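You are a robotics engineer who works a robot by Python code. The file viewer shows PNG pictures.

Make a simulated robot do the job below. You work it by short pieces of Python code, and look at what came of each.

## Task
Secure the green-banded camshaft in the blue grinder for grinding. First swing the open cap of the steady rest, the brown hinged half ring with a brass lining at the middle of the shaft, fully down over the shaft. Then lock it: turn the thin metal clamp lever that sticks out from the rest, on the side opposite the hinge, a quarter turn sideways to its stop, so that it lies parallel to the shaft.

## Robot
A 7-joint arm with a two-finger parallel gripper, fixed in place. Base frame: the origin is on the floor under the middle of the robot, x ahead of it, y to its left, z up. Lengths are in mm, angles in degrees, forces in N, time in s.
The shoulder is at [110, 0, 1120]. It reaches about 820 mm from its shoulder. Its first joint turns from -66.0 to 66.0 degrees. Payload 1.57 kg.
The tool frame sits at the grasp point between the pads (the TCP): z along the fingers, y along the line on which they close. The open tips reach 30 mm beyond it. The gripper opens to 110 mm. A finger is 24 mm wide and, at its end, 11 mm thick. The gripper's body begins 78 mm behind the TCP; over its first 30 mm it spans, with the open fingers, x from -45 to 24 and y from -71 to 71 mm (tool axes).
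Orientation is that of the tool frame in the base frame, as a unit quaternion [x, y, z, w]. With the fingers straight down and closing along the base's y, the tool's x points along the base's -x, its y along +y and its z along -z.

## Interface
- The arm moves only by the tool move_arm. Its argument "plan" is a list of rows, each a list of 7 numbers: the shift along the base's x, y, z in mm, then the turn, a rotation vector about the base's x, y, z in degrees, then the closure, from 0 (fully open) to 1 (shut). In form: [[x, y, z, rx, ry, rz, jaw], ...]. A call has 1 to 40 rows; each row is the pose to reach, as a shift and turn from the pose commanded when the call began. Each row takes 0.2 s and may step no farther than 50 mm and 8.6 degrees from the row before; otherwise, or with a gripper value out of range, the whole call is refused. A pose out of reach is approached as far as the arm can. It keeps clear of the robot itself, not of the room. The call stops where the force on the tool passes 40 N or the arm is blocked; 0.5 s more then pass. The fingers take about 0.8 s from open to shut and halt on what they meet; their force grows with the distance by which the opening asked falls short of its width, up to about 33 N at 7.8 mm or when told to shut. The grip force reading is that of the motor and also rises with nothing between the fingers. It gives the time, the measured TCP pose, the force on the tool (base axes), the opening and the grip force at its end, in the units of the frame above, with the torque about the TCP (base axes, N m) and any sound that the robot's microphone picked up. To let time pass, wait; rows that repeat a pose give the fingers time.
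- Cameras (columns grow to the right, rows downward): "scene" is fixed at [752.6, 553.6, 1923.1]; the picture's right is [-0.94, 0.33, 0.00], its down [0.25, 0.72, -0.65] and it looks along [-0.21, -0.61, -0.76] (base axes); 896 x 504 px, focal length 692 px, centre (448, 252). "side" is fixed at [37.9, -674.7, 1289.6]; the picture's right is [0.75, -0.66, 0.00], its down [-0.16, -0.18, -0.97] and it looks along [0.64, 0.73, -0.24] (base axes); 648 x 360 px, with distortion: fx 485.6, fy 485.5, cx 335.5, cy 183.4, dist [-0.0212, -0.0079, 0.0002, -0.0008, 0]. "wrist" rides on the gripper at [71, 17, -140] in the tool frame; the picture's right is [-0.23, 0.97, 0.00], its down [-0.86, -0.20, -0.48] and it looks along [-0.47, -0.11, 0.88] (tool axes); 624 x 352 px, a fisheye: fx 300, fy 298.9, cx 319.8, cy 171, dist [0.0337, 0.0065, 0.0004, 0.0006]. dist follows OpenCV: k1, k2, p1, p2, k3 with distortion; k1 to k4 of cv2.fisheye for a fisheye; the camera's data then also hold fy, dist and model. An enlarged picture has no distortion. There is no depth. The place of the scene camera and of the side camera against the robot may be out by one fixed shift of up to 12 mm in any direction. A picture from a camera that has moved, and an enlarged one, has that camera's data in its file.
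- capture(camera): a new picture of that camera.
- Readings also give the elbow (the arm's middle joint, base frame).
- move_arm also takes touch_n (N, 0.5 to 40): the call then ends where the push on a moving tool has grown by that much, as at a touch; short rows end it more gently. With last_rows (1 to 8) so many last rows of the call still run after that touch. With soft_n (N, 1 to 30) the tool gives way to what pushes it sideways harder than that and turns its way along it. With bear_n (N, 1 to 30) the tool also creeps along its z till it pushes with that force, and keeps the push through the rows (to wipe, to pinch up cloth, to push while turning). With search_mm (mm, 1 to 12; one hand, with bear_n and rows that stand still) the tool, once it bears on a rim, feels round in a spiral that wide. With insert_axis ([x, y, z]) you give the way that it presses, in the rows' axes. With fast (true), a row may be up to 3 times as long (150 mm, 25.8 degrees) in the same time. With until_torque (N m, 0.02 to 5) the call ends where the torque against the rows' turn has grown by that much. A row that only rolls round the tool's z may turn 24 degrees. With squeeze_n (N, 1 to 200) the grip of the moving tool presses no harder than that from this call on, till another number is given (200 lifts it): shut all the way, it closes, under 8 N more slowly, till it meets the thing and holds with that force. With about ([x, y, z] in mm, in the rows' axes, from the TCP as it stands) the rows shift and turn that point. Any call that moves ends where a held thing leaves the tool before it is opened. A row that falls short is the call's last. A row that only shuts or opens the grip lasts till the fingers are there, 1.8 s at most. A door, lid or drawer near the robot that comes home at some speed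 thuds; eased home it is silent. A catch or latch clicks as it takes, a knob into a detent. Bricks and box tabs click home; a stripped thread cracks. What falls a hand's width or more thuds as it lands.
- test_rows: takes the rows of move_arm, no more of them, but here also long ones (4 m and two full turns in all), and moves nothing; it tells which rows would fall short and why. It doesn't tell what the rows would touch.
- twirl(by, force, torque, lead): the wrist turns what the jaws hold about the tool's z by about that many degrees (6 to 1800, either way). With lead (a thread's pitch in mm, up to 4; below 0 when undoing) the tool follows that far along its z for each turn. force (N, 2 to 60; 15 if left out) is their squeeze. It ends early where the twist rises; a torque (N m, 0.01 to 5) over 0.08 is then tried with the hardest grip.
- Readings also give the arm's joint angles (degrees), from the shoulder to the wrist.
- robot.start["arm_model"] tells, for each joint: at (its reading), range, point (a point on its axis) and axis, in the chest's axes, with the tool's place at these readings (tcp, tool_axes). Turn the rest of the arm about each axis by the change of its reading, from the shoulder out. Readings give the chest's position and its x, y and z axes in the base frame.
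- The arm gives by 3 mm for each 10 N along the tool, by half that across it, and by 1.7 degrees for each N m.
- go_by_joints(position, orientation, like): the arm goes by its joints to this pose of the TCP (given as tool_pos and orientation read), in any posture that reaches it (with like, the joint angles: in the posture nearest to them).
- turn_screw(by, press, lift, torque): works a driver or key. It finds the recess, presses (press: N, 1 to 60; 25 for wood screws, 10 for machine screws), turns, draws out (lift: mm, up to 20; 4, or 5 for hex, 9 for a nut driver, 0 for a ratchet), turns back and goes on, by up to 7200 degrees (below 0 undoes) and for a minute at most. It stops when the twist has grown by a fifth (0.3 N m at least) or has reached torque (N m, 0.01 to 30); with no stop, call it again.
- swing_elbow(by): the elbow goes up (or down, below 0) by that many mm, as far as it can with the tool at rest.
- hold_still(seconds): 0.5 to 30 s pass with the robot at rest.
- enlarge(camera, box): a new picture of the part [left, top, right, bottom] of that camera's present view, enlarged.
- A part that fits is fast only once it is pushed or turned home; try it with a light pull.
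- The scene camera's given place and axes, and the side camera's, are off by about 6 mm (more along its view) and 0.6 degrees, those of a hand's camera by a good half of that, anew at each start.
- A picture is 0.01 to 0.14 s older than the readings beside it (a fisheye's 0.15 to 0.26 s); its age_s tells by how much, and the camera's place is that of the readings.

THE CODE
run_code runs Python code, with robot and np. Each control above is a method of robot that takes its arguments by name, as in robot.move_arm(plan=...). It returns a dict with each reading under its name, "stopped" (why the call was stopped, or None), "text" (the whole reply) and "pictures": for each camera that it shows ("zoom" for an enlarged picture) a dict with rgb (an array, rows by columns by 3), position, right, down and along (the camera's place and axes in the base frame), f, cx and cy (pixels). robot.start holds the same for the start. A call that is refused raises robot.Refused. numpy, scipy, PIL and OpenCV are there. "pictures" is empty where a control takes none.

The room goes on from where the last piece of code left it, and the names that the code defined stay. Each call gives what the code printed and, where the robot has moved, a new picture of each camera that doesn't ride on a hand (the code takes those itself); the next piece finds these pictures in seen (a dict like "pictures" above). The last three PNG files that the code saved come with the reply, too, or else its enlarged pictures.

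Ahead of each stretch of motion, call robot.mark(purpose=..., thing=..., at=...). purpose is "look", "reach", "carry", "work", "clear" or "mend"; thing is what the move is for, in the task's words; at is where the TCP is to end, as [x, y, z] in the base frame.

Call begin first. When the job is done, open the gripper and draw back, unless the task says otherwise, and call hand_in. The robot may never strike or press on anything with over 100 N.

Request:
begin()

```text
The code runs in /workdir/runs/start0.
clock: 0.0
tool_pos: [246.6, -242.5, 1166.9]
orientation: [0.0, 1.0, 0.0, -0.001]
force: [-0.3, 0.0, -0.3]
ft_torque: [0.01, 0.03, 0.01]
width: 110.1
grasp_force: 0.0
joint angles: [47.5, 1.4, -3.6, 107.3, 0.1, 71.3, -51.1]
elbow: [132.2, -27.1, 1455.6]
chest position: [109.9, 0.3, 1120.4]
chest axes: [[1.0, 0.0, 0.0], [0.0, 1.0, 0.0], [0.0, 0.0, 1.0]]
at 0 s; pictures: scene, side
```

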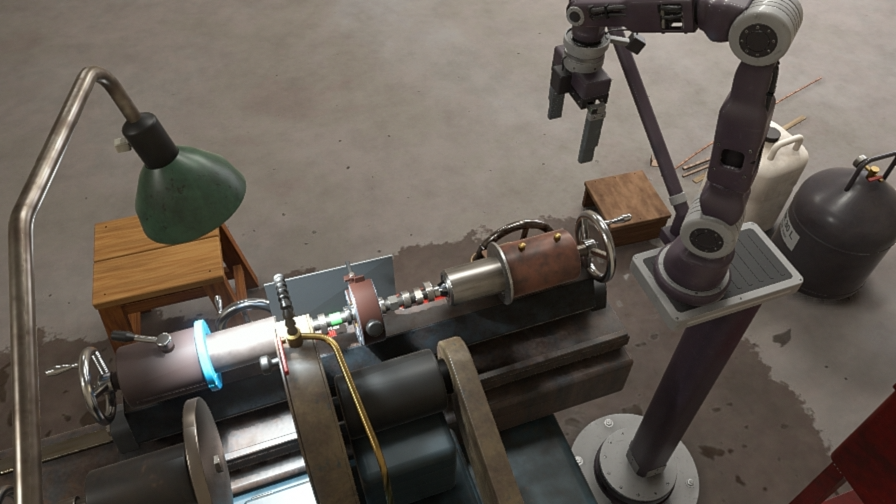

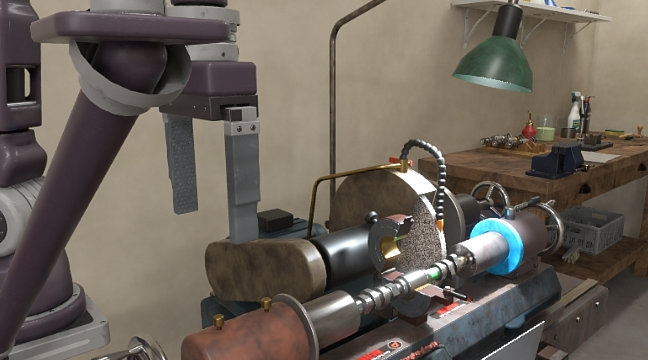

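```python
from PIL import Image
print(robot.start.keys())
print(robot.start['arm_model'])
for k,v in robot.start['pictures'].items():
    print(k,{a:b for a,b in v.items() if a!='rgb'})
z1=robot.enlarge(camera='scene',box=[300,245,440,355])
z2=robot.enlarge(camera='side',box=[350,195,490,325])
w=robot.capture(camera='wrist')
for n,z in (('z1',z1),('z2',z2),('w',w)):
    for k,v in z['pictures'].items():
        print(n,k,v['rgb'].shape,{a:b for a,b in v.items() if a!='rgb'})
        Image.fromarray(v['rgb']).save(n+'.png')
```

```text
dict_keys(['stopped', 'text', 'clock', 'tool_pos', 'orientation', 'force', 'ft_torque', 'width', 'grasp_force', 'joint angles', 'elbow', 'chest position', 'chest axes', 'pictures', 'arm_model'])
{'at': [47.51, 1.42, -3.6, 107.27, 0.09, 71.31, -51.14], 'range': [[-64.0, 64.0], [-84.0, 118.0], [-147.0, 147.0], [2.0, 147.0], [-164.0, 164.0], [-115.0, 115.0], [-172.0, 172.0]], 'point': [[0.0, 0.0, -114.0], [0.0, 0.0, 0.0], [1.7, -1.8, 100.9], [22.5, -27.1, 335.6], [74.3, -91.3, 336.2], [136.6, -242.6, 283.1], [136.6, -242.6, 219.1]], 'axis': [[0.0, 0.0, -1.0], [0.7374, 0.6755, 0.0], [0.0167, -0.0182, 0.9997], [0.7783, 0.6278, -0.0016], [0.5944, -0.7376, -0.3204], [0.7787, 0.6275, -0.0001], [-0.0001, 0.0, -1.0]], 'slides': [False, False, False, False, False, False, False], 'tcp': [136.6, -242.6, 46.1], 'tool_axes': [[-1.0, -0.0001, 0.0001], [-0.0001, 1.0, 0.0], [-0.0001, 0.0, -1.0]]}
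scene {'position': array([ 752.6,  553.6, 1923.1]), 'right': array([-0.9438,  0.3306,  0.    ]), 'down': array([ 0.2519,  0.7191, -0.6476]), 'along': array([-0.2141, -0.6112, -0.762 ]), 'f': 692.4, 'cx': 448.0, 'cy': 252.0, 'age_s': 0.094}
wrist {'position': array([ 176.5, -224.4, 1307.6]), 'right': array([ 2.267e-01,  9.740e-01, -3.000e-04]), 'down': array([ 0.855 , -0.1989,  0.479 ]), 'along': array([ 0.4665, -0.1089, -0.8778]), 'f': 300.0, 'cx': 319.8, 'cy': 171.0, 'fy': 298.9, 'dist': array([0.0337, 0.0065, 0.0004, 0.0006]), 'model': 'fisheye', 'age_s': 0.159}
side {'position': array([  37.9, -674.7, 1289.6]), 'right': array([ 0.7512, -0.6601,  0.    ]), 'down': array([-0.1554, -0.1768, -0.9719]), 'along': array([ 0.6415,  0.7301, -0.2354]), 'f': 485.6, 'cx': 335.5, 'cy': 183.4, 'fy': 485.5, 'dist': array([-0.0212, -0.0079,  0.0002, -0.0008,  0.    ]), 'model': 'radial', 'age_s': 0.071}
z1 zoom (504, 896, 3) {'position': array([ 752.6,  553.6, 1923.1]), 'right': array([-0.9438,  0.3306,  0.    ]), 'down': array([ 0.2519,  0.7191, -0.6476]), 'along': array([-0.2141, -0.6112, -0.762 ]), 'f': 3172.3, 'cx': 805.4, 'cy': 32.1, 'age_s': 0.094}
z2 zoom (359, 648, 3) {'position': array([  37.9, -674.7, 1289.6]), 'right': array([ 0.7512, -0.6601,  0.    ]), 'down': array([-0.1554, -0.1768, -0.9719]), 'along': array([ 0.6415,  0.7301, -0.2354]), 'f': 1335.0, 'cx': 90.4, 'cy': -31.9, 'age_s': 0.071}
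w wrist (352, 624, 3) {'position': array([ 176.5, -224.4, 1307.6]), 'right': array([ 2.267e-01,  9.740e-01, -3.000e-04]), 'down': array([ 0.855 , -0.1989,  0.479 ]), 'along': array([ 0.4665, -0.1089, -0.8778]), 'f': 300.0, 'cx': 319.8, 'cy': 171.0, 'fy': 298.9, 'dist': array([0.0337, 0.0065, 0.0004, 0.0006]), 'model': 'fisheye', 'age_s': 0.159}
at 0 s; pictures: z1.png, z2.png, w.png
```

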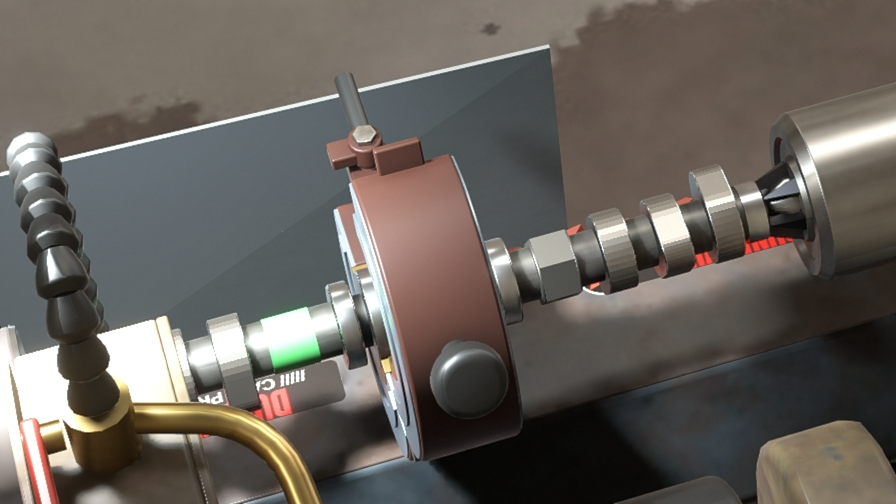

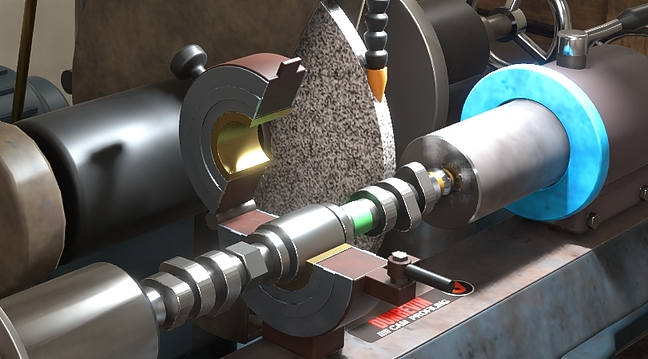

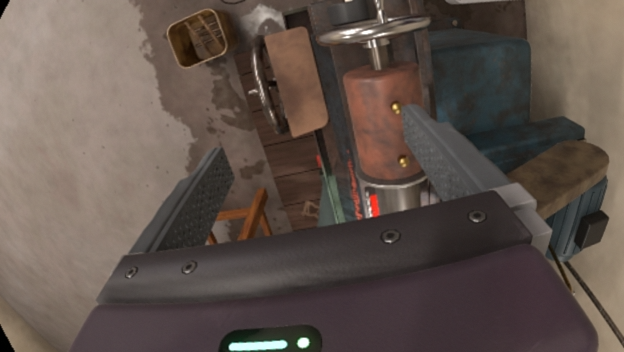

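```python
def zoom(cam,box,name,scale=1):
    z=robot.enlarge(camera=cam,box=box)['pictures']['zoom']
    im=Image.fromarray(z['rgb'])
    if scale!=1: im=im.resize((int(im.width*scale),int(im.height*scale)),Image.LANCZOS)
    im.save(name+'.png')
    z=dict(z); z['scale']=scale
    print(name,z['rgb'].shape,z['f'],z['cx'],z['cy'])
    return z
s1=zoom('side',[355,205,463,265],'s1',2)
s2=zoom('side',[375,258,483,318],'s2',2)
c1=zoom('scene',[290,255,439,339],'c1',1.5)
```

```text
s1 (359, 648, 3) 2898.4 -115.7 -129.1
s2 (359, 648, 3) 2882.2 -233.1 -443.0
c1 (504, 896, 3) 4154.2 949.0 -18.0
at 0 s; pictures: s1.png, s2.png, c1.png
```

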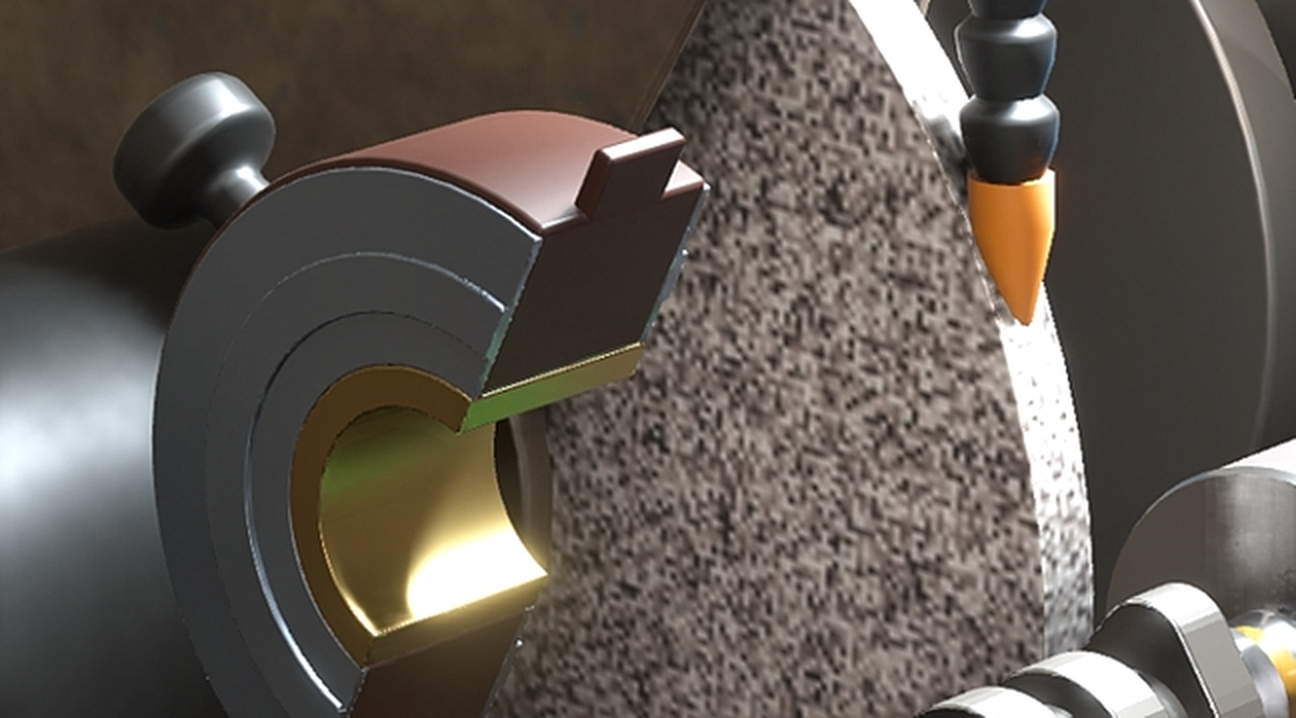

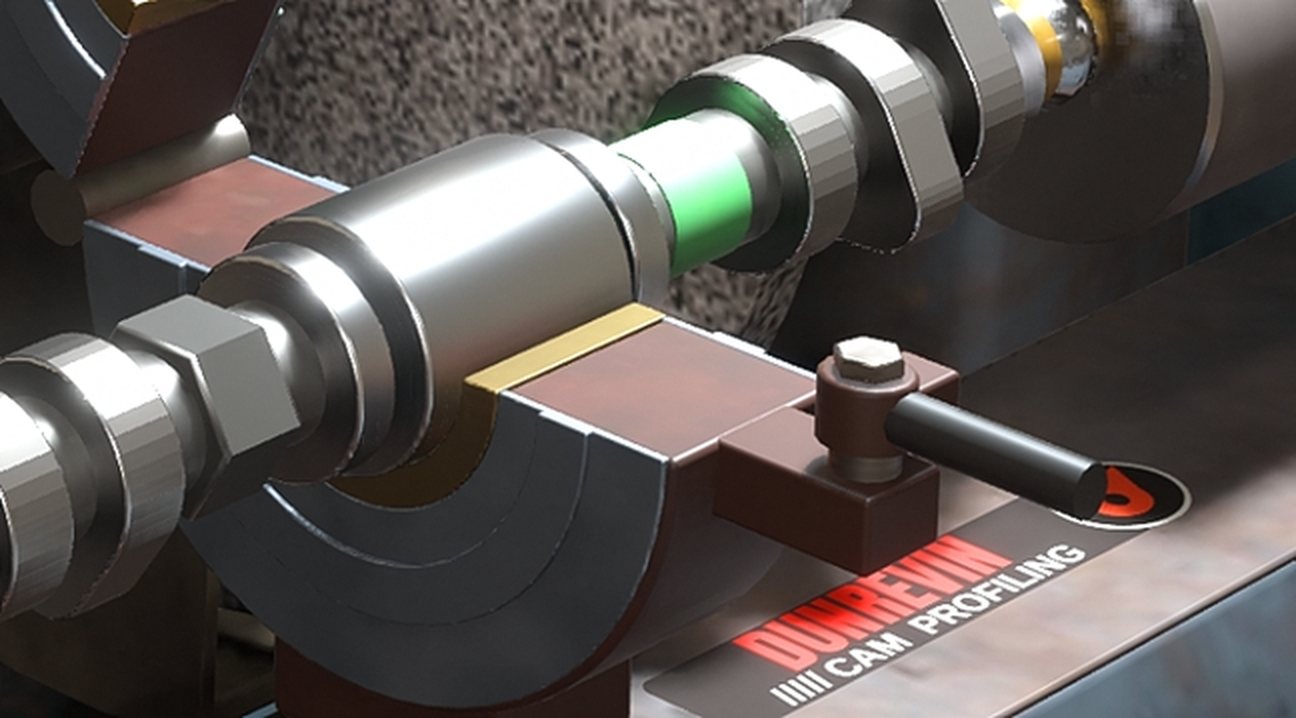

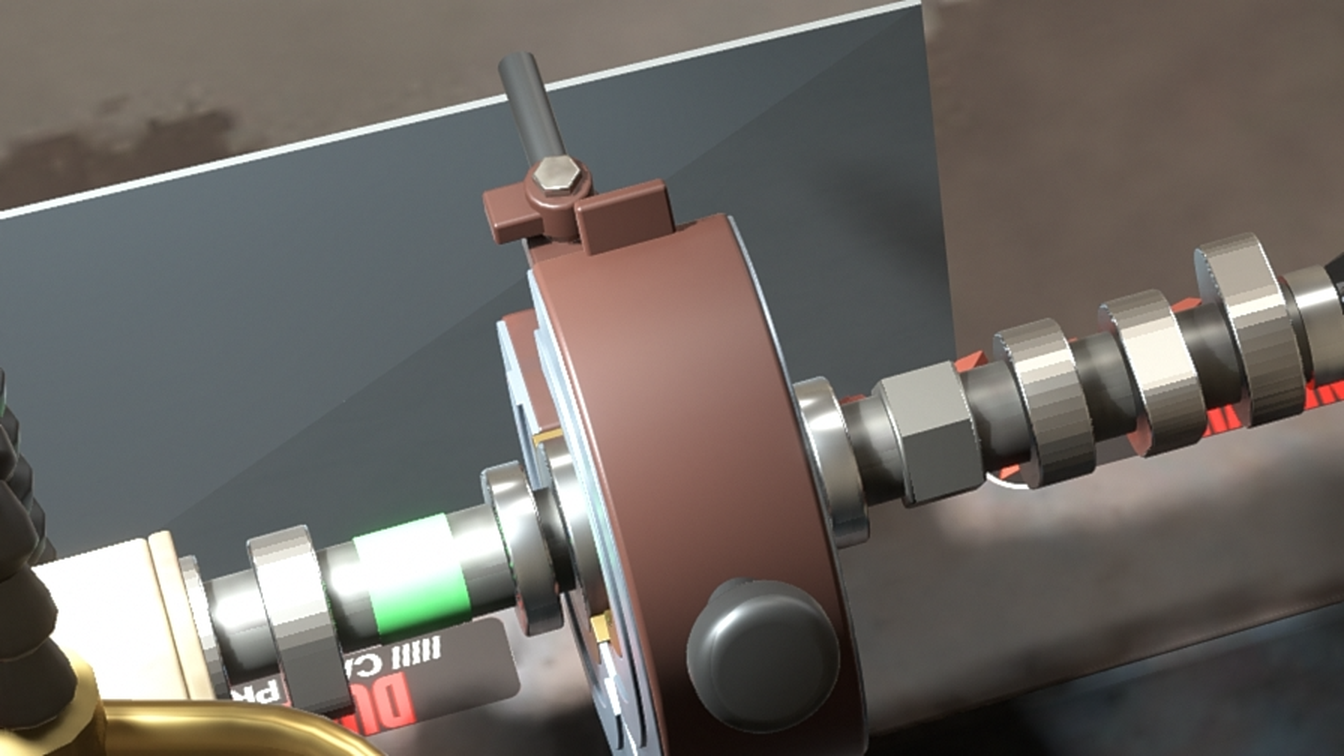

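```python
def ray(z,u,v):
    s=z.get('scale',1)
    u=(u+0.5)/s-0.5; v=(v+0.5)/s-0.5
    d=np.array(z['along'])+np.array(z['right'])*(u-z['cx'])/z['f']+np.array(z['down'])*(v-z['cy'])/z['f']
    return np.array(z['position'],float),d/np.linalg.norm(d)
def tri(*rs):
    A=np.zeros((3,3));b=np.zeros(3)
    for o,d in rs:
        M=np.eye(3)-np.outer(d,d);A+=M;b+=M@o
    p=np.linalg.solve(A,b)
    return p,[np.round((np.eye(3)-np.outer(d,d))@(p-o),1) for o,d in rs]
def proj(z,p):
    q=np.array(p)-z['position'];s=z.get('scale',1)
    u=z['cx']+z['f']*(q@z['right'])/(q@z['along']);v=z['cy']+z['f']*(q@z['down'])/(q@z['along'])
    return np.array([(u+.5)*s-.5,(v+.5)*s-.5]).T
def onz(z,u,v,h):
    o,d=ray(z,u,v);return o+d*(h-o[2])/d[2]
np.set_printoptions(precision=1,suppress=True)
P={'bolt':((s2,868,350),(c1,556,172)),
'levtip':((s2,1090,490),(c1,516,62)),
'tab-':((s1,603,152),(c1,663,181)),
'tab+':((s1,680,129),(c1,577,201)),
'cap-':((s1,541,234),(c1,730,215)),
'cap+':((s1,706,184),(c1,533,266)),
'knob':((s1,192,148),(c1,764,655)),
'brass+':((s2,662,314),(c1,534,434)),
'green':((s2,690,190),(c1,412,573)),
}
for k,v in P.items():
    print(k,*tri(*[ray(*a) for a in v]))
```

```text
bolt [ 658.8 -246.   937. ] [array([-0.3,  0.2, -0.2]), array([ 0.3, -0.2,  0.2])]
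levtip [ 658.7 -282.4  930. ] [array([-0.1,  0.1, -0.1]), array([ 0.1, -0.1,  0.1])]
tab- [ 650.8 -157.1 1036.7] [array([-0.6,  0.5, -0.3]), array([ 0.6, -0.5,  0.3])]
tab+ [ 666.8 -157.7 1036.9] [array([-0.6,  0.6, -0.4]), array([ 0.6, -0.6,  0.4])]
cap- [ 640.3 -154.4 1025.8] [array([-0.9,  0.8, -0.5]), array([ 0.9, -0.8,  0.5])]
cap+ [ 676.9 -154.7 1025.7] [array([-0.6,  0.6, -0.4]), array([ 0.6, -0.6,  0.4])]
knob [ 658.8  -66.7 1014. ] [array([-0.8,  0.6, -0.4]), array([ 0.8, -0.6,  0.4])]
brass+ [ 677.6 -197.   919.1] [array([-0.2,  0.2, -0.1]), array([ 0.2, -0.2,  0.1])]
green [ 710.1 -173.9  920.2] [array([-2.1,  1.9, -1.2]), array([ 2.1, -1.9,  1.2])]
at 0 s; pictures: none, as the robot has not moved
```

```python
def onx(z,u,v,h):
    o,d=ray(z,u,v);return o+d*(h-o[0])/d[0]
X=640.5
for n,a in {'hinge':(s2,57,207),'low hinge corner':(s2,86,222),'low outer':(s2,668,461),'brass in':(s2,466,381),'brass out':(s2,497,392),'cap hinge corner':(s2,77,176),'cap outer':(s1,541,236),'cap brass in':(s1,461,432),'cap brass in2':(s1,375,636),'cap back':(s1,155,440),'cap top':(s1,360,167)}.items():
    print(n,onx(*a,X))
for n,a in {'knobc':(s1,192,148),'knobstem':(s1,245,200),'k1':(s1,240,78),'k2':(s1,150,222),'k top':(s1,150,110),'lev root':(s2,900,418),'lev tip':(s2,1090,490),'bolt':(s2,868,350)}.items():
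    print(n,onx(*a,659.3))
for n,a in {'low hinge corner':(s2,86,222),'low hinge corner+':(s2,252,157),'low outer':(s2,668,461),'brass in':(s2,466,381),'brass in+':(s2,637,304),'blk1':(s2,721,440),'blk2':(s2,866,497),'blk3':(s2,938,466)}.items():
    print(n,onz(*a,919.2))
for n,a in {'dog1':(c1,485,193),'dog2':(c1,495,226),'dog3':(c1,540,214),'dogs1':(s2,958,373),'dogs2':(s2,915,354)}.items():
    print(n,onz(*a,931))
c2=zoom('scene',[220,230,460,365],'c2',1.5)
s3=zoom('side',[300,120,648,360],'s3',2)
c3=zoom('scene',[0,50,500,400],'c3',1.5)
```

```text
hinge [ 640.5 -110.6  917.9]
low hinge corner [ 640.5 -116.7  917.5]
low outer [ 640.5 -227.3  919.5]
brass in [ 640.5 -191.3  918.4]
brass out [ 640.5 -197.   918.8]
cap hinge corner [ 640.5 -114.6  924.3]
cap outer [ 640.5 -155.8 1026.3]
cap brass in [ 640.5 -141.8  992.8]
cap brass in2 [ 640.5 -126.   956.1]
cap back [640.5 -79.2 974. ]
cap top [ 640.5 -120.6 1028.2]
knobc [ 659.3  -67.7 1014.5]
knobstem [ 659.3  -79.3 1008.9]
k1 [ 659.3  -77.7 1028.3]
k2 [ 659.3  -58.7 1000.1]
k top [ 659.3  -58.3 1018.5]
lev root [ 659.3 -251.8  929. ]
lev tip [ 659.3 -282.2  929.8]
bolt [ 659.3 -246.   937. ]
low hinge corner [ 637.7 -119.3  919.2]
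low hinge corner+ [ 674.7 -119.8  919.2]
low outer [ 641.  -227.   919.2]
brass in [ 639.2 -192.4  919.2]
brass in+ [ 677.8 -192.7  919.2]
blk1 [ 651.7 -227.9  919.2]
blk2 [ 652.8 -251.6  919.2]
blk3 [ 667.9 -252.6  919.2]
dog1 [ 672.9 -249.9  931. ]
dog2 [ 673. -241.  931.]
dog3 [ 663.7 -240.9  931. ]
dogs1 [ 673.3 -251.3  931. ]
dogs2 [ 673.8 -243.8  931. ]
c2 (504, 896, 3) 2584.8 851.2 82.1
s3 (359, 648, 3) 716.3 144.7 94.7
c3 (504, 896, 3) 997.0 645.1 290.9
at 0 s; pictures: c2.png, s3.png, c3.png
```

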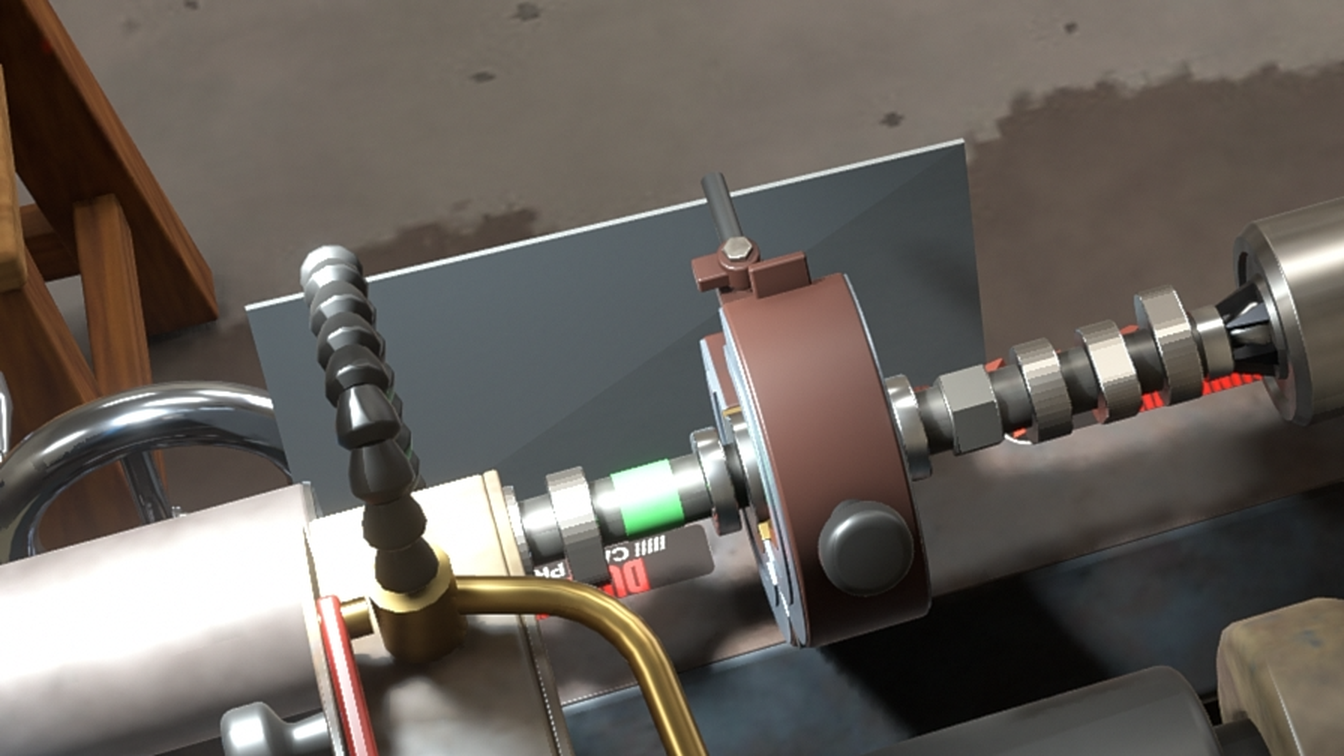

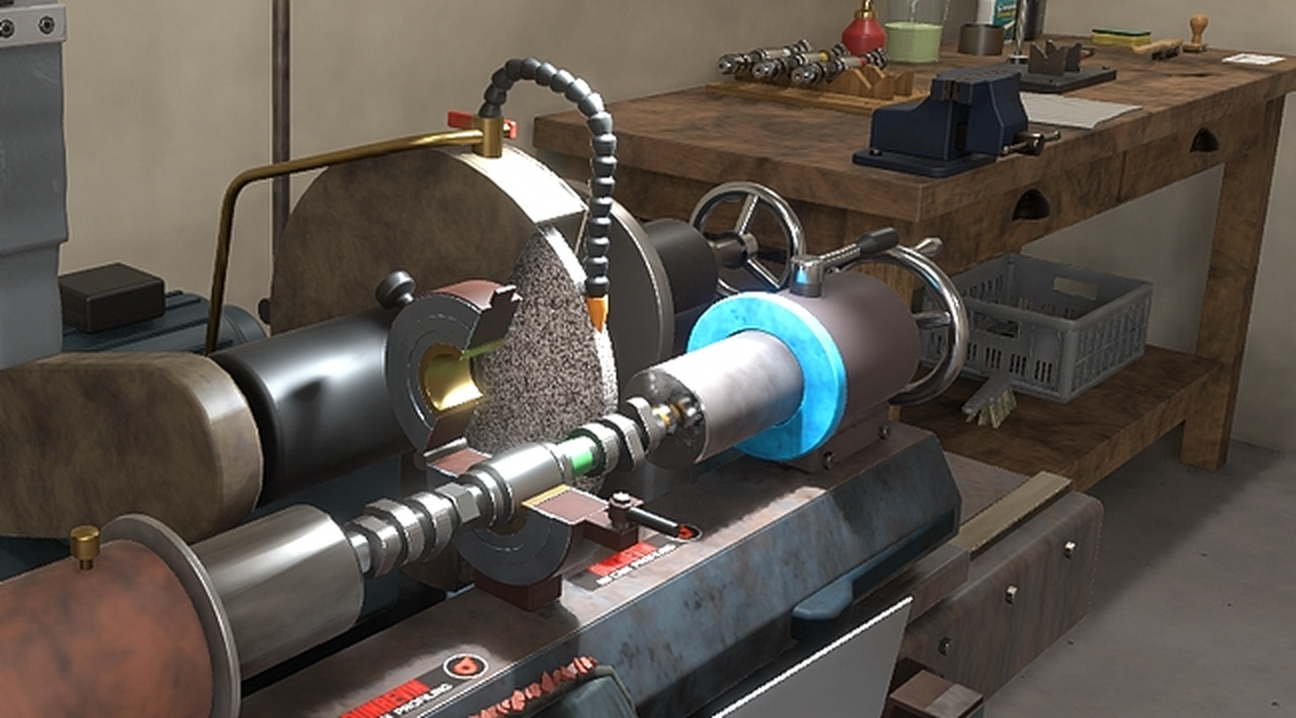

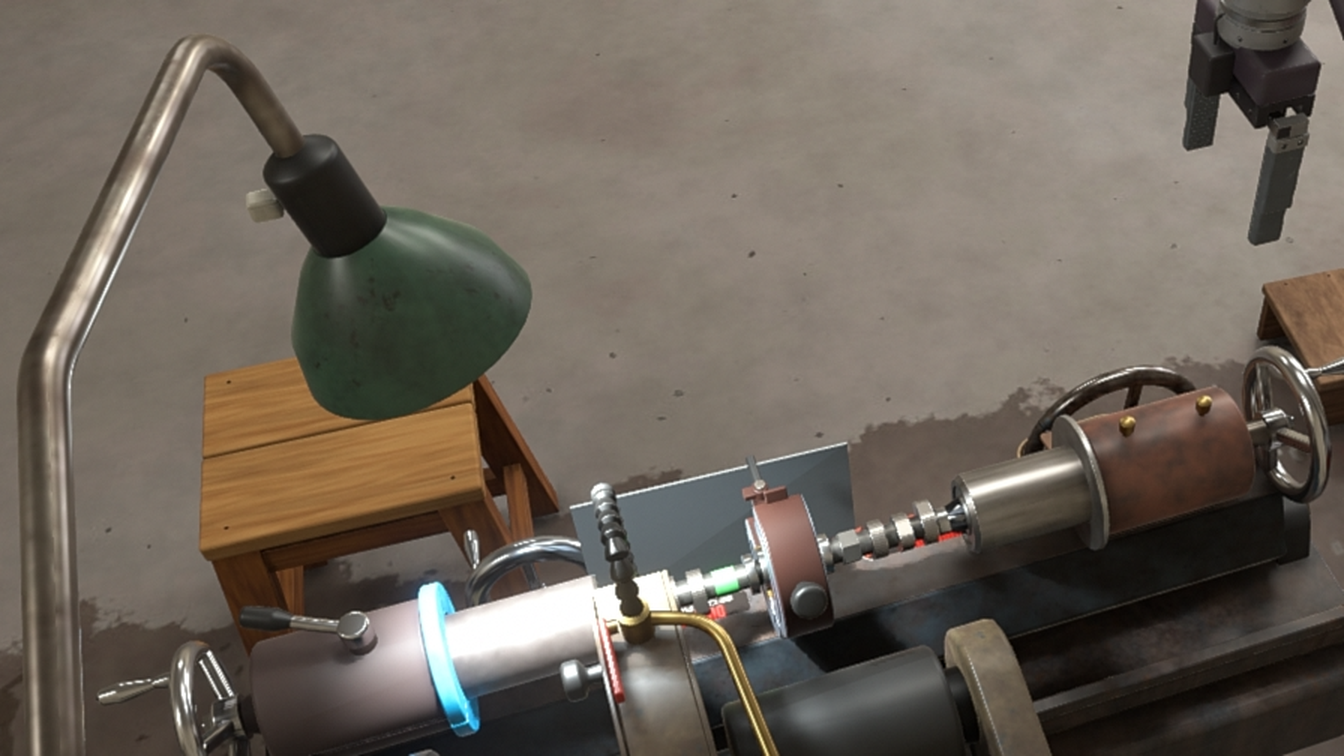

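```python
S0=dict(robot.start['pictures']['side']);C0=dict(robot.start['pictures']['scene'])
P={'valve':((s3,489,120),(c2,412,590)),
'pipe bend rear':((s3,237,183),(C0,385,470)),
'hose top':((s3,530,68),(c2,372,430)),
'lamp neck':((S0,505,38),(C0,160,158)),
'lamp rim c':((S0,492,82),(C0,192,200)),
'oiler':((s3,85,535),(c3,1127,422)),
'tail lever':((s3,806,260),(c3,353,625)),
'belt cover':((s3,215,365),(c3,985,660)),
'guard corner':((s3,911,598),(c2,247,307)),
}
for k,v in P.items():
    print(k,*tri(*[ray(*a) for a in v]))
print('pipe front bend',onz(c2,600,610,1105))
f1=zoom('side',[140,150,320,250],'f1',2)
f2=zoom('scene',[510,85,659,169],'f2',1.5)
from scipy.spatial.transform import Rotation as R
p0=np.array(robot.start['tool_pos']);R0=R.from_quat(robot.start['orientation'])
for sy in(-1,1):
  for yy in (55,66):
    for xx in(-12,12):
        q=p0+R0.apply([xx,sy*yy,30]);print(q,proj(f1,q),proj(f2,q))
```

```text
valve [ 780.6  -33.7 1102.6] [array([-1.8,  1.7, -1.3]), array([ 1.8, -1.7,  1.3])]
pipe bend rear [ 713.1  166.3 1032.5] [array([-5.7,  4.1, -1.5]), array([ 5.7, -4.1,  1.5])]
hose top [ 782.1  -61.9 1139.6] [array([-4.3,  4.4, -3.5]), array([ 4.3, -4.4,  3.5])]
lamp neck [ 878.7 -184.4 1337.5] [array([-0.5,  1. , -1.4]), array([ 0.5, -1. ,  1.4])]
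lamp rim c [ 860.2 -177.4 1260.6] [array([ 0.1, -0.1,  0.2]), array([-0.1,  0.1, -0.2])]
oiler [ 359.3 -169.3  986. ] [array([ 0.3, -0.2,  0. ]), array([-0.3,  0.2, -0. ])]
tail lever [ 979.7 -170.3  994.3] [array([-0.5,  0.6, -0.6]), array([ 0.5, -0.6,  0.6])]
belt cover [551.9  -6.  971.8] [array([-7.1,  4.9, -1.3]), array([ 7.1, -4.9,  1.3])]
guard corner [ 818.2 -341.7  856.3] [array([-0.2,  0.2, -0.2]), array([ 0.2, -0.2,  0.2])]
pipe front bend [ 735.5   -7.8 1105. ]
f1 (359, 648, 3) 1738.1 702.7 119.9
f2 (504, 896, 3) 4154.2 -371.0 1002.0
[ 258.5 -297.5 1136.9] [766.9 604.6] [384.3 347. ]
[ 234.5 -297.5 1136.9] [601.2 646.6] [495.2 321. ]
[ 258.5 -308.5 1136.9] [812.1 626.3] [360.8 313.3]
[ 234.5 -308.5 1136.9] [644.9 670. ] [471.1 287.6]
[ 258.5 -187.5 1136.9] [389.8 422.9] [634.7 705.6]
[ 234.5 -187.5 1136.9] [238.5 453.1] [750.8 676.5]
[ 258.5 -176.5 1136.9] [358.2 407.7] [661.3 743.7]
[ 234.5 -176.5 1136.9] [208.3 437. ] [778.  714.3]
at 0 s; pictures: f1.png, f2.png
```

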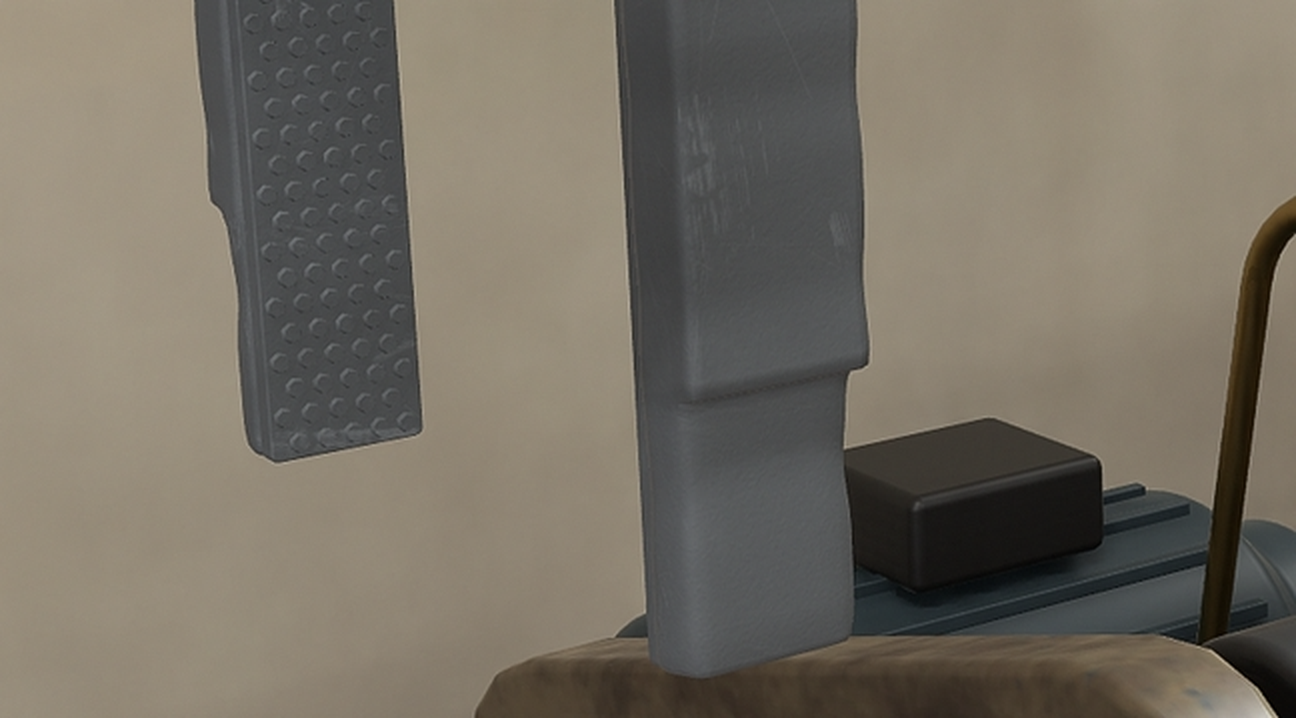

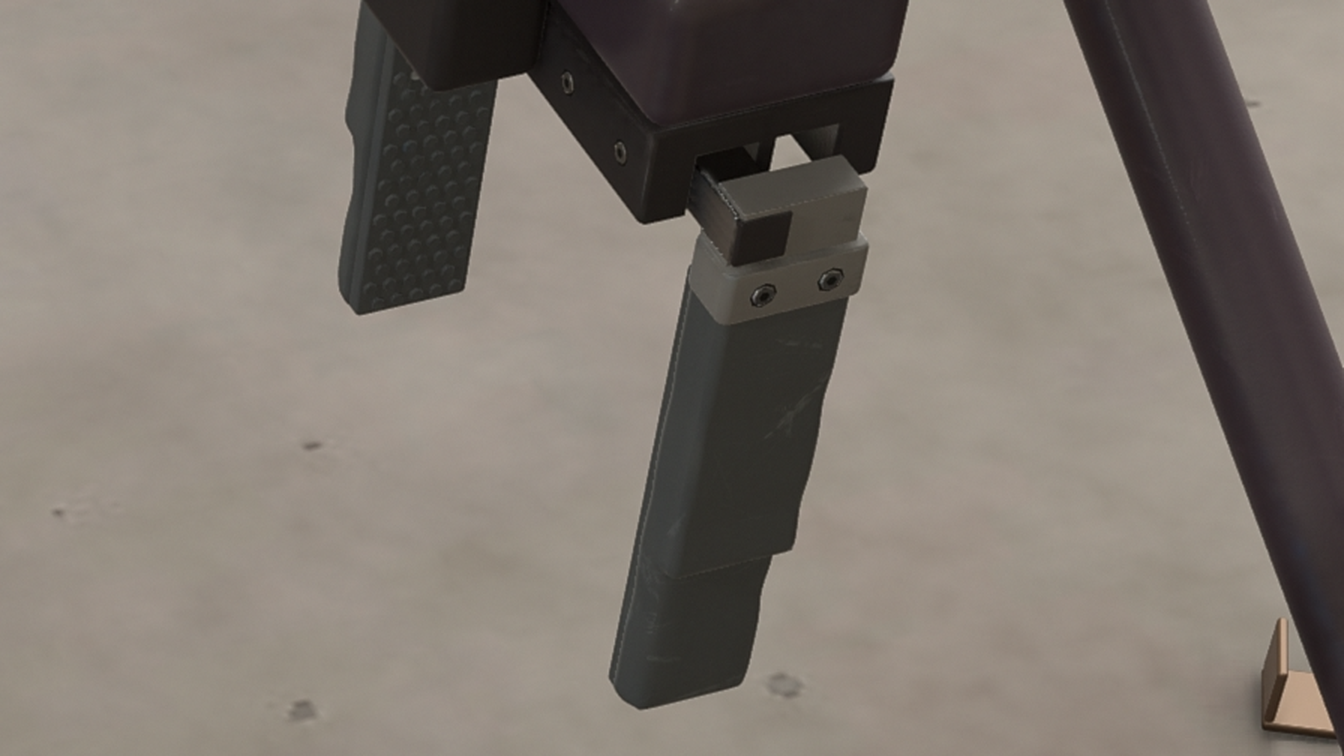

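```python
for a,b,t in (((f1,650,657),(f2,463,291),[234.5,-297.5,1136.9]),((f1,423,433),(f2,609,680),[258.5,-187.5,1136.9]),((f1,853,640),(f2,337,285),[258.5,-308.5,1136.9]),((f1,246,447),(f2,745,686),[234.5,-176.5,1136.9])):
    p,e=tri(ray(*a),ray(*b));print(p,np.array(t)-p,e)
def unit(v): v=np.array(v,float);return v/np.linalg.norm(v)
def frame(z,y):
    z=unit(z);y=unit(np.array(y,float)-z*(z@np.array(y,float)));return R.from_matrix(np.c_[np.cross(y,z),y,z])
def Rx(a): return R.from_rotvec([a,0,0],degrees=True)
def Rz(a): return R.from_rotvec([0,0,a],degrees=True)
cmd={'p':p0.copy(),'R':R0,'j':0.0}
def rows(poses):
    return [[*map(float,p-cmd['p']),*map(float,(r*cmd['R'].inv()).as_rotvec(degrees=True)),float(j)] for p,r,j in poses]
H=np.array([658.8,-111,918.3]);K=np.array([658.8,-67,1014.2]);kax=np.array([0,np.cos(np.radians(31)),np.sin(np.radians(31))])
for a in (25,35):
  for b in (-35,-45,-55):
    d=np.array([np.sin(np.radians(a)),np.cos(np.radians(a))*np.sin(np.radians(b)),-np.cos(np.radians(a))*np.cos(np.radians(b))])
    c=np.cross(kax,d);c*=np.sign(c[1])
    Rg=frame(d,c);pg=K-18*d
    ps=[(pg-70*d,Rg,.5),(pg,Rg,.5)]+[(H+Rx(t).apply(pg-H),Rx(t)*Rg,.5) for t in np.linspace(0,68,9)[1:]]
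    print(a,b,np.round(unit(c)*100),'cam',pg+Rg.apply([71,17,-140]),robot.test_rows(plan=rows(ps))['text'])
```

```text
[ 236.6 -307.  1137.7] [-2.1  9.5 -0.8] [array([ 0.4, -0.2, -0. ]), array([-0.4,  0.2,  0. ])]
[ 260.  -195.5 1136.8] [-1.5  8.   0.1] [array([-0.1,  0. ,  0. ]), array([ 0.1, -0. , -0. ])]
[ 259.3 -317.4 1137.3] [-0.8  8.9 -0.4] [array([ 0.3, -0.2,  0. ]), array([-0.3,  0.2, -0. ])]
[ 236.7 -185.4 1136.9] [-2.2  8.9 -0. ] [array([ 0.1, -0. , -0. ]), array([-0.1,  0. ,  0. ])]
25 -35 [-66.  39. -65.] cam [ 536.6  -32.3 1133.1] every row is in reach
25 -45 [-46.  46. -76.] cam [ 528.8   -1.8 1109.8] every row is in reach
25 -55 [-15.  51. -85.] cam [ 526.    28.1 1074.4] every row is in reach
35 -35 [-50.  45. -74.] cam [ 513.7  -39.3 1106.2] every row is in reach
35 -45 [-33.  49. -81.] cam [ 509.3  -13.6 1085.6] every row is in reach
35 -55 [-10.  51. -85.] cam [ 508.8    9.7 1057.8] every row is in reach
at 0 s; pictures: scene, side
```

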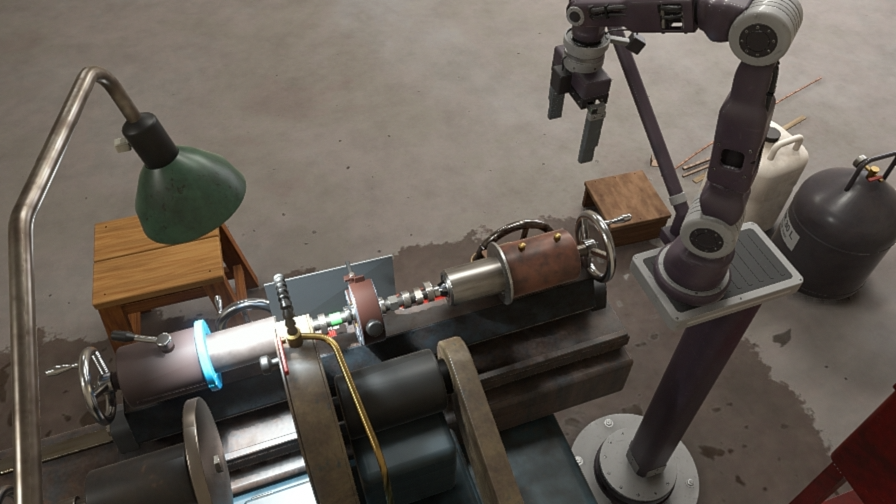

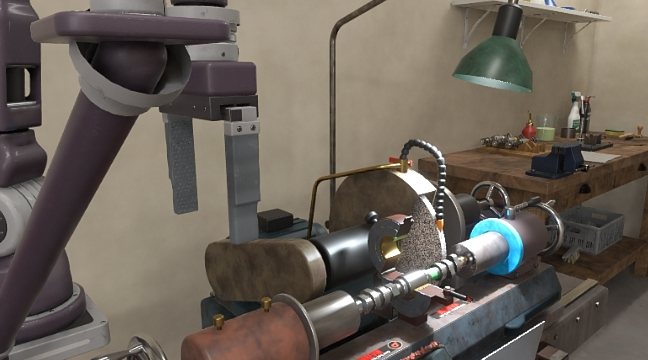

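```python
from scipy.spatial.transform import Slerp
OFF=np.array([-1.6,8.8,-0.3])
def ease(t): return t*t*(3-2*t)
def show(r):
    print('stopped',r['stopped'],'| pos',r['tool_pos'],'| F',r['force'],'T',r['ft_torque'],'| w',r['width'],r['grasp_force'],'| q',r['joint angles'])
def run(poses,**kw):
    r=robot.move_arm(plan=rows(poses),**kw)
    if r['stopped'] is None:
        cmd['p'],cmd['R'],cmd['j']=np.array(poses[-1][0]),poses[-1][1],poses[-1][2]
    else:
        cmd['p'],cmd['R'],cmd['j']=np.array(r['tool_pos']),R.from_quat(r['orientation']),poses[-1][2]
    print(r['text']);return r
def bez(ctrl,R1,j1,n,rot_end=1.0,rot_start=0.0):
    pts=[cmd['p']]+[np.array(c,float) for c in ctrl];sl=Slerp([0,1],R.concatenate([cmd['R'],R1]));out=[]
    for i in range(1,n+1):
        s=ease(i/n);q=list(pts)
        while len(q)>1:q=[a+(b-a)*s for a,b in zip(q,q[1:])]
        u=ease(np.clip((i/n-rot_start)/(rot_end-rot_start),0,1))
        out.append((q[0],sl(u),cmd['j']+(j1-cmd['j'])*u))
    return out
def steps(ps):
    a=[(cmd['p'],cmd['R'],0)]+ps
    return max(np.linalg.norm(x[0]-y[0]) for x,y in zip(a,a[1:])),max(np.degrees((x[1]*y[1].inv()).magnitude()) for x,y in zip(a,a[1:]))
a,b=np.radians([27,-50])
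d=np.array([np.sin(a),np.cos(a)*np.sin(b),-np.cos(a)*np.cos(b)]);c=np.cross(kax,d);c*=np.sign(c[1])
Rg=frame(d,c);pre=K+OFF-18*d-45*d
ps=bez([[480,-70,1150],pre],Rg,0.5,17)
print(pre,steps(ps),robot.test_rows(plan=rows(ps))['text'])
assert steps(ps)[0]<50 and steps(ps)[1]<8.6
robot.mark(purpose='reach',thing='cap of the steady rest',at=pre.tolist())
r=run(ps)
W1=robot.capture(camera='wrist')['pictures']['wrist'];Image.fromarray(W1['rgb']).resize((1248,704),Image.LANCZOS).save('w.png')
s4=zoom('side',[300,165,444,245],'s4',2)
c4=zoom('scene',[330,285,479,369],'c4',1.5)
```

```text
[ 628.6  -15.2 1050. ] (np.float64(41.629039041121025), np.float64(5.559706647307339)) every row is in reach
clock: 4.2
tool_pos: [628.5, -14.8, 1050.2]
orientation: [-0.245, 0.853, -0.44, 0.14]
force: [0.3, 0.7, 0.0]
ft_torque: [0.0, -0.02, -0.04]
width: 54.0
grasp_force: 0.2
joint angles: [-8.7, 42.9, 17.8, 106.0, -85.4, 65.1, 53.3]
elbow: [352.6, 45.4, 1347.7]
joints allow a turn about the tool's z of: [120.0, -220.0]
chest position: [109.9, 0.3, 1120.4]
chest axes: [[1.0, 0.0, 0.0], [0.0, 1.0, 0.0], [0.0, 0.0, 1.0]]
s4 (359, 648, 3) 2177.6 159.8 82.4
c4 (504, 896, 3) 4154.2 709.0 -198.0
at 4 s; pictures: scene, side, w.png, s4.png, c4.png
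```

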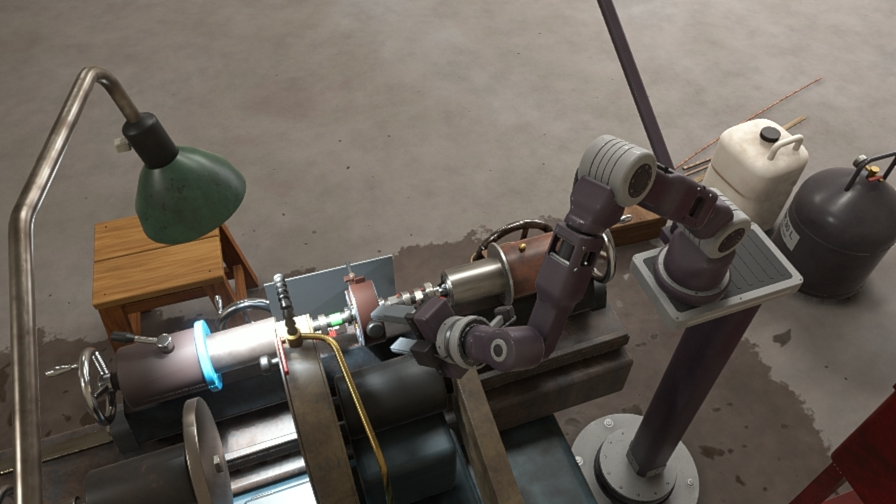

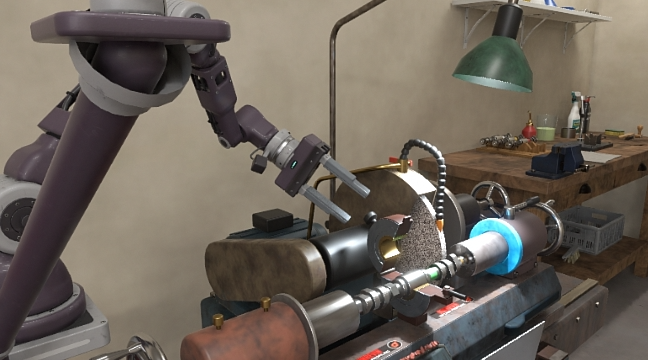

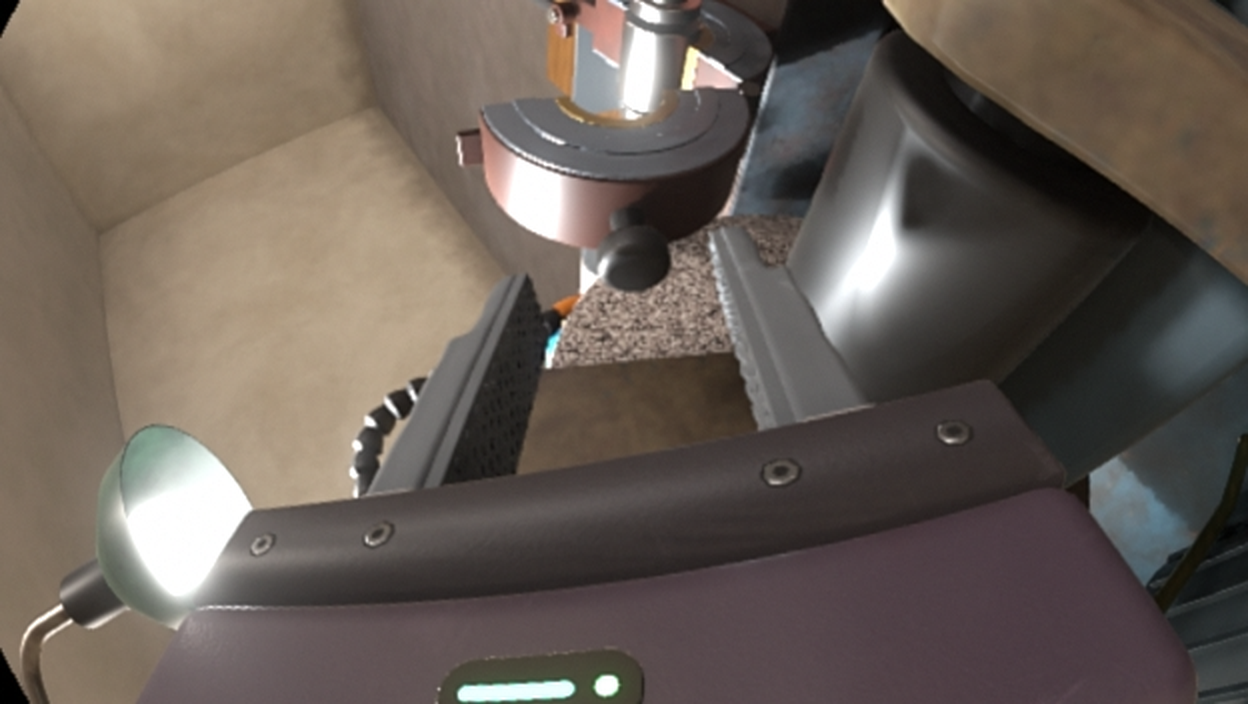

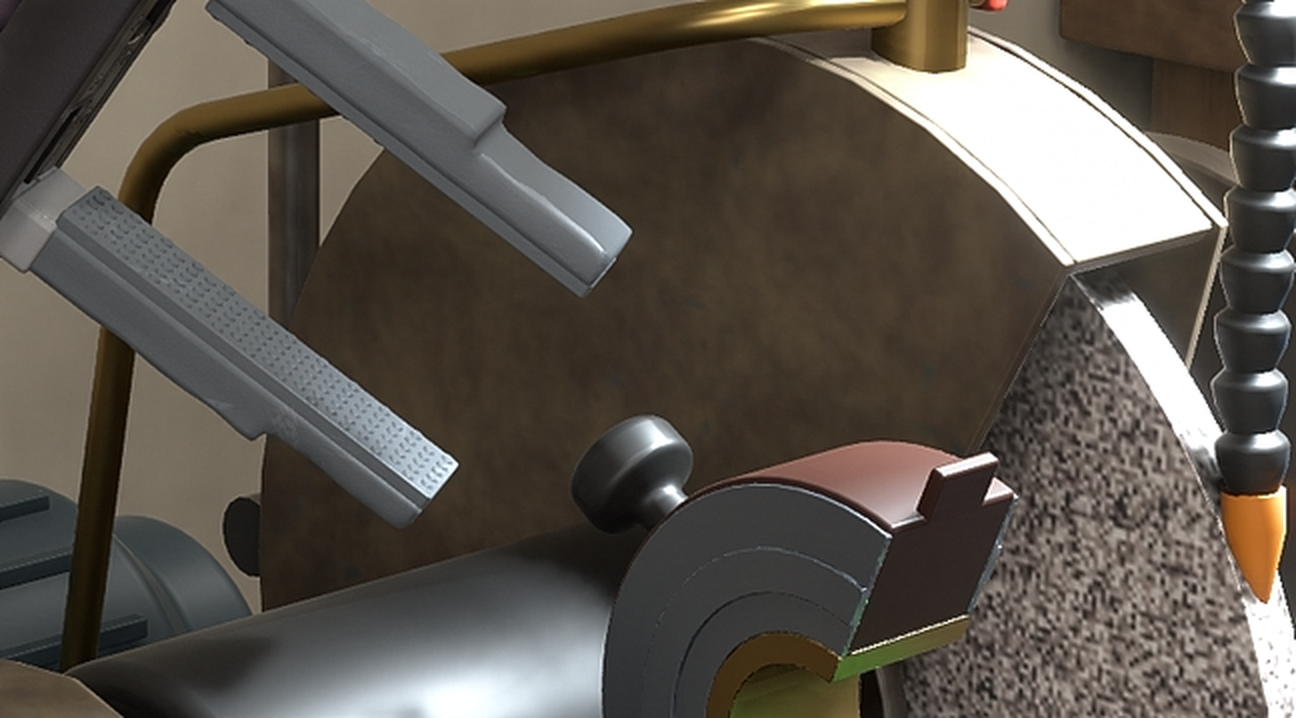

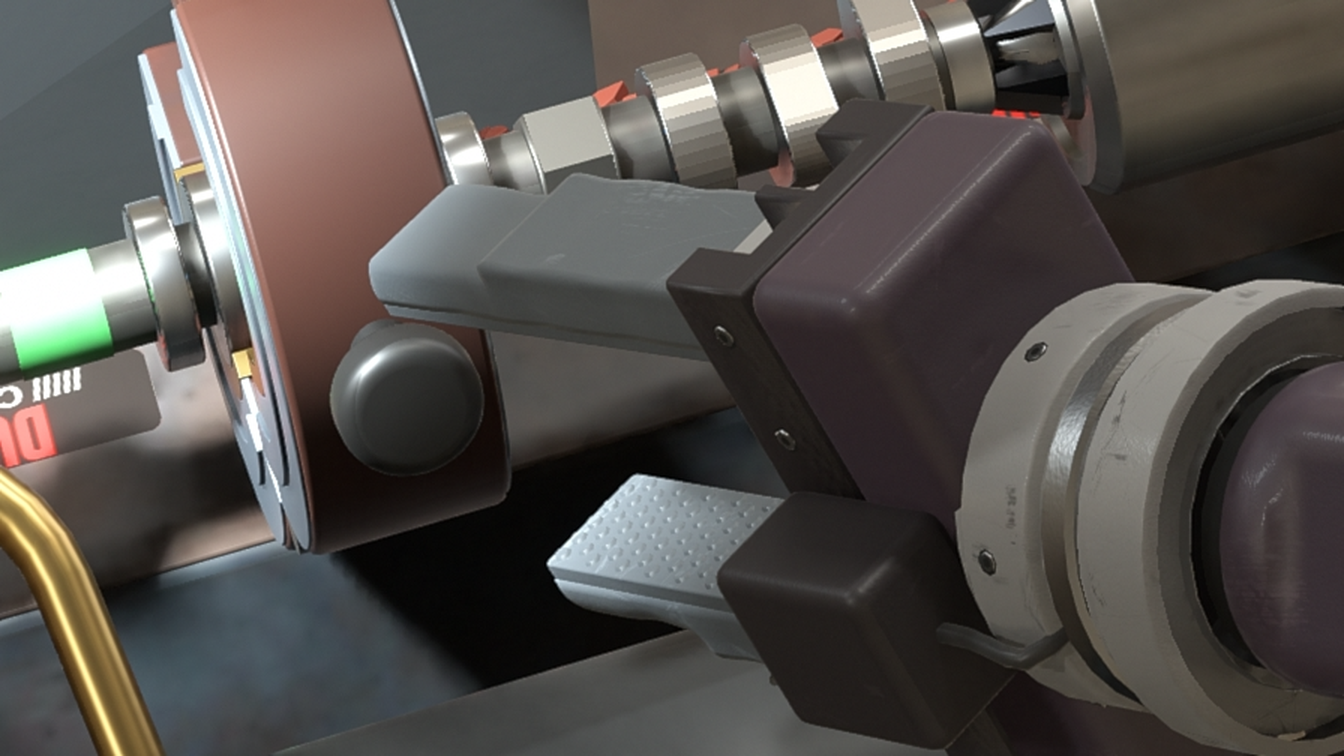

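```python
import cv2
pm=np.array(r['tool_pos']);Rm=R.from_quat(r['orientation'])
for a_,b_,t in (((s4,430,499),(c4,636,474),[12,27,30]),((s4,460,464),(c4,547,566),[-12,27,30]),((s4,633,232),(c4,368,264),[-11,-37,30])):
    p,e=tri(ray(*a_),ray(*b_));print(p,pm+Rm.apply(t)-p,e)
def fray(W,u,v,s=2):
    u=(u+.5)/s-.5;v=(v+.5)/s-.5
    Km=np.array([[W['f'],0,W['cx']],[0,W['fy'],W['cy']],[0,0,1]])
    x,y=cv2.fisheye.undistortPoints(np.array([[[u,v]]],float),Km,np.array(W['dist'],float))[0,0]
    return np.array(W['position'],float),unit(W['along']+x*W['right']+y*W['down'])
def sh(rr,off): return rr[0]+off,rr[1]
print('knob',tri(ray(s4,632,474),ray(c4,407,398)))
print('knob w',tri(fray(W1,634,258),sh(ray(s4,632,474),OFF),sh(ray(c4,407,398),OFF)))
print('cap corner w',tri(fray(W1,481,108),sh(ray(s1,541,234),OFF),sh(ray(c1,730,215),OFF)))
print('bolt w',tri(fray(W1,554,16),sh(ray(s2,868,350),OFF),sh(ray(c1,556,172),OFF)))
wz=zoom('wrist',[210,0,420,160],'wz',2)
```

```text
[ 625.1  -39.3 1008.3] [-1.  10.9  2.3] [array([-0.9,  0.7, -0.3]), array([ 0.9, -0.7,  0.3])]
[ 645.3  -26.4 1008.5] [-1.  11.   2.6] [array([-1.1,  0.9, -0.4]), array([ 1.1, -0.9,  0.4])]
[ 663.3  -59.4 1062.9] [-1.  11.8  0.6] [array([-1. ,  0.8, -0.5]), array([ 1. , -0.8,  0.5])]
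knob (array([ 658.9,  -64.9, 1012.7]), [array([-0.8,  0.7, -0.4]), array([ 0.8, -0.7,  0.4])])
knob w (array([ 657.8,  -56. , 1014.2]), [array([-1. ,  0.7, -2.3]), array([-0.2,  0.8,  1.4]), array([ 1.2, -1.5,  0.9])])
cap corner w (array([ 639.2, -145.4, 1027.6]), [array([-0.9,  0.5, -2.6]), array([-0.3,  1.1,  1.5]), array([ 1.2, -1.6,  1.1])])
bolt w (array([ 657.3, -237.4,  937.9]), [array([-0.5,  0.6, -1.5]), array([0.2, 0.3, 0.8]), array([ 0.3, -0.9,  0.7])])
wz (624, 624, 3) 769.9 327.3 581.8
at 4 s; pictures: wz.png
```

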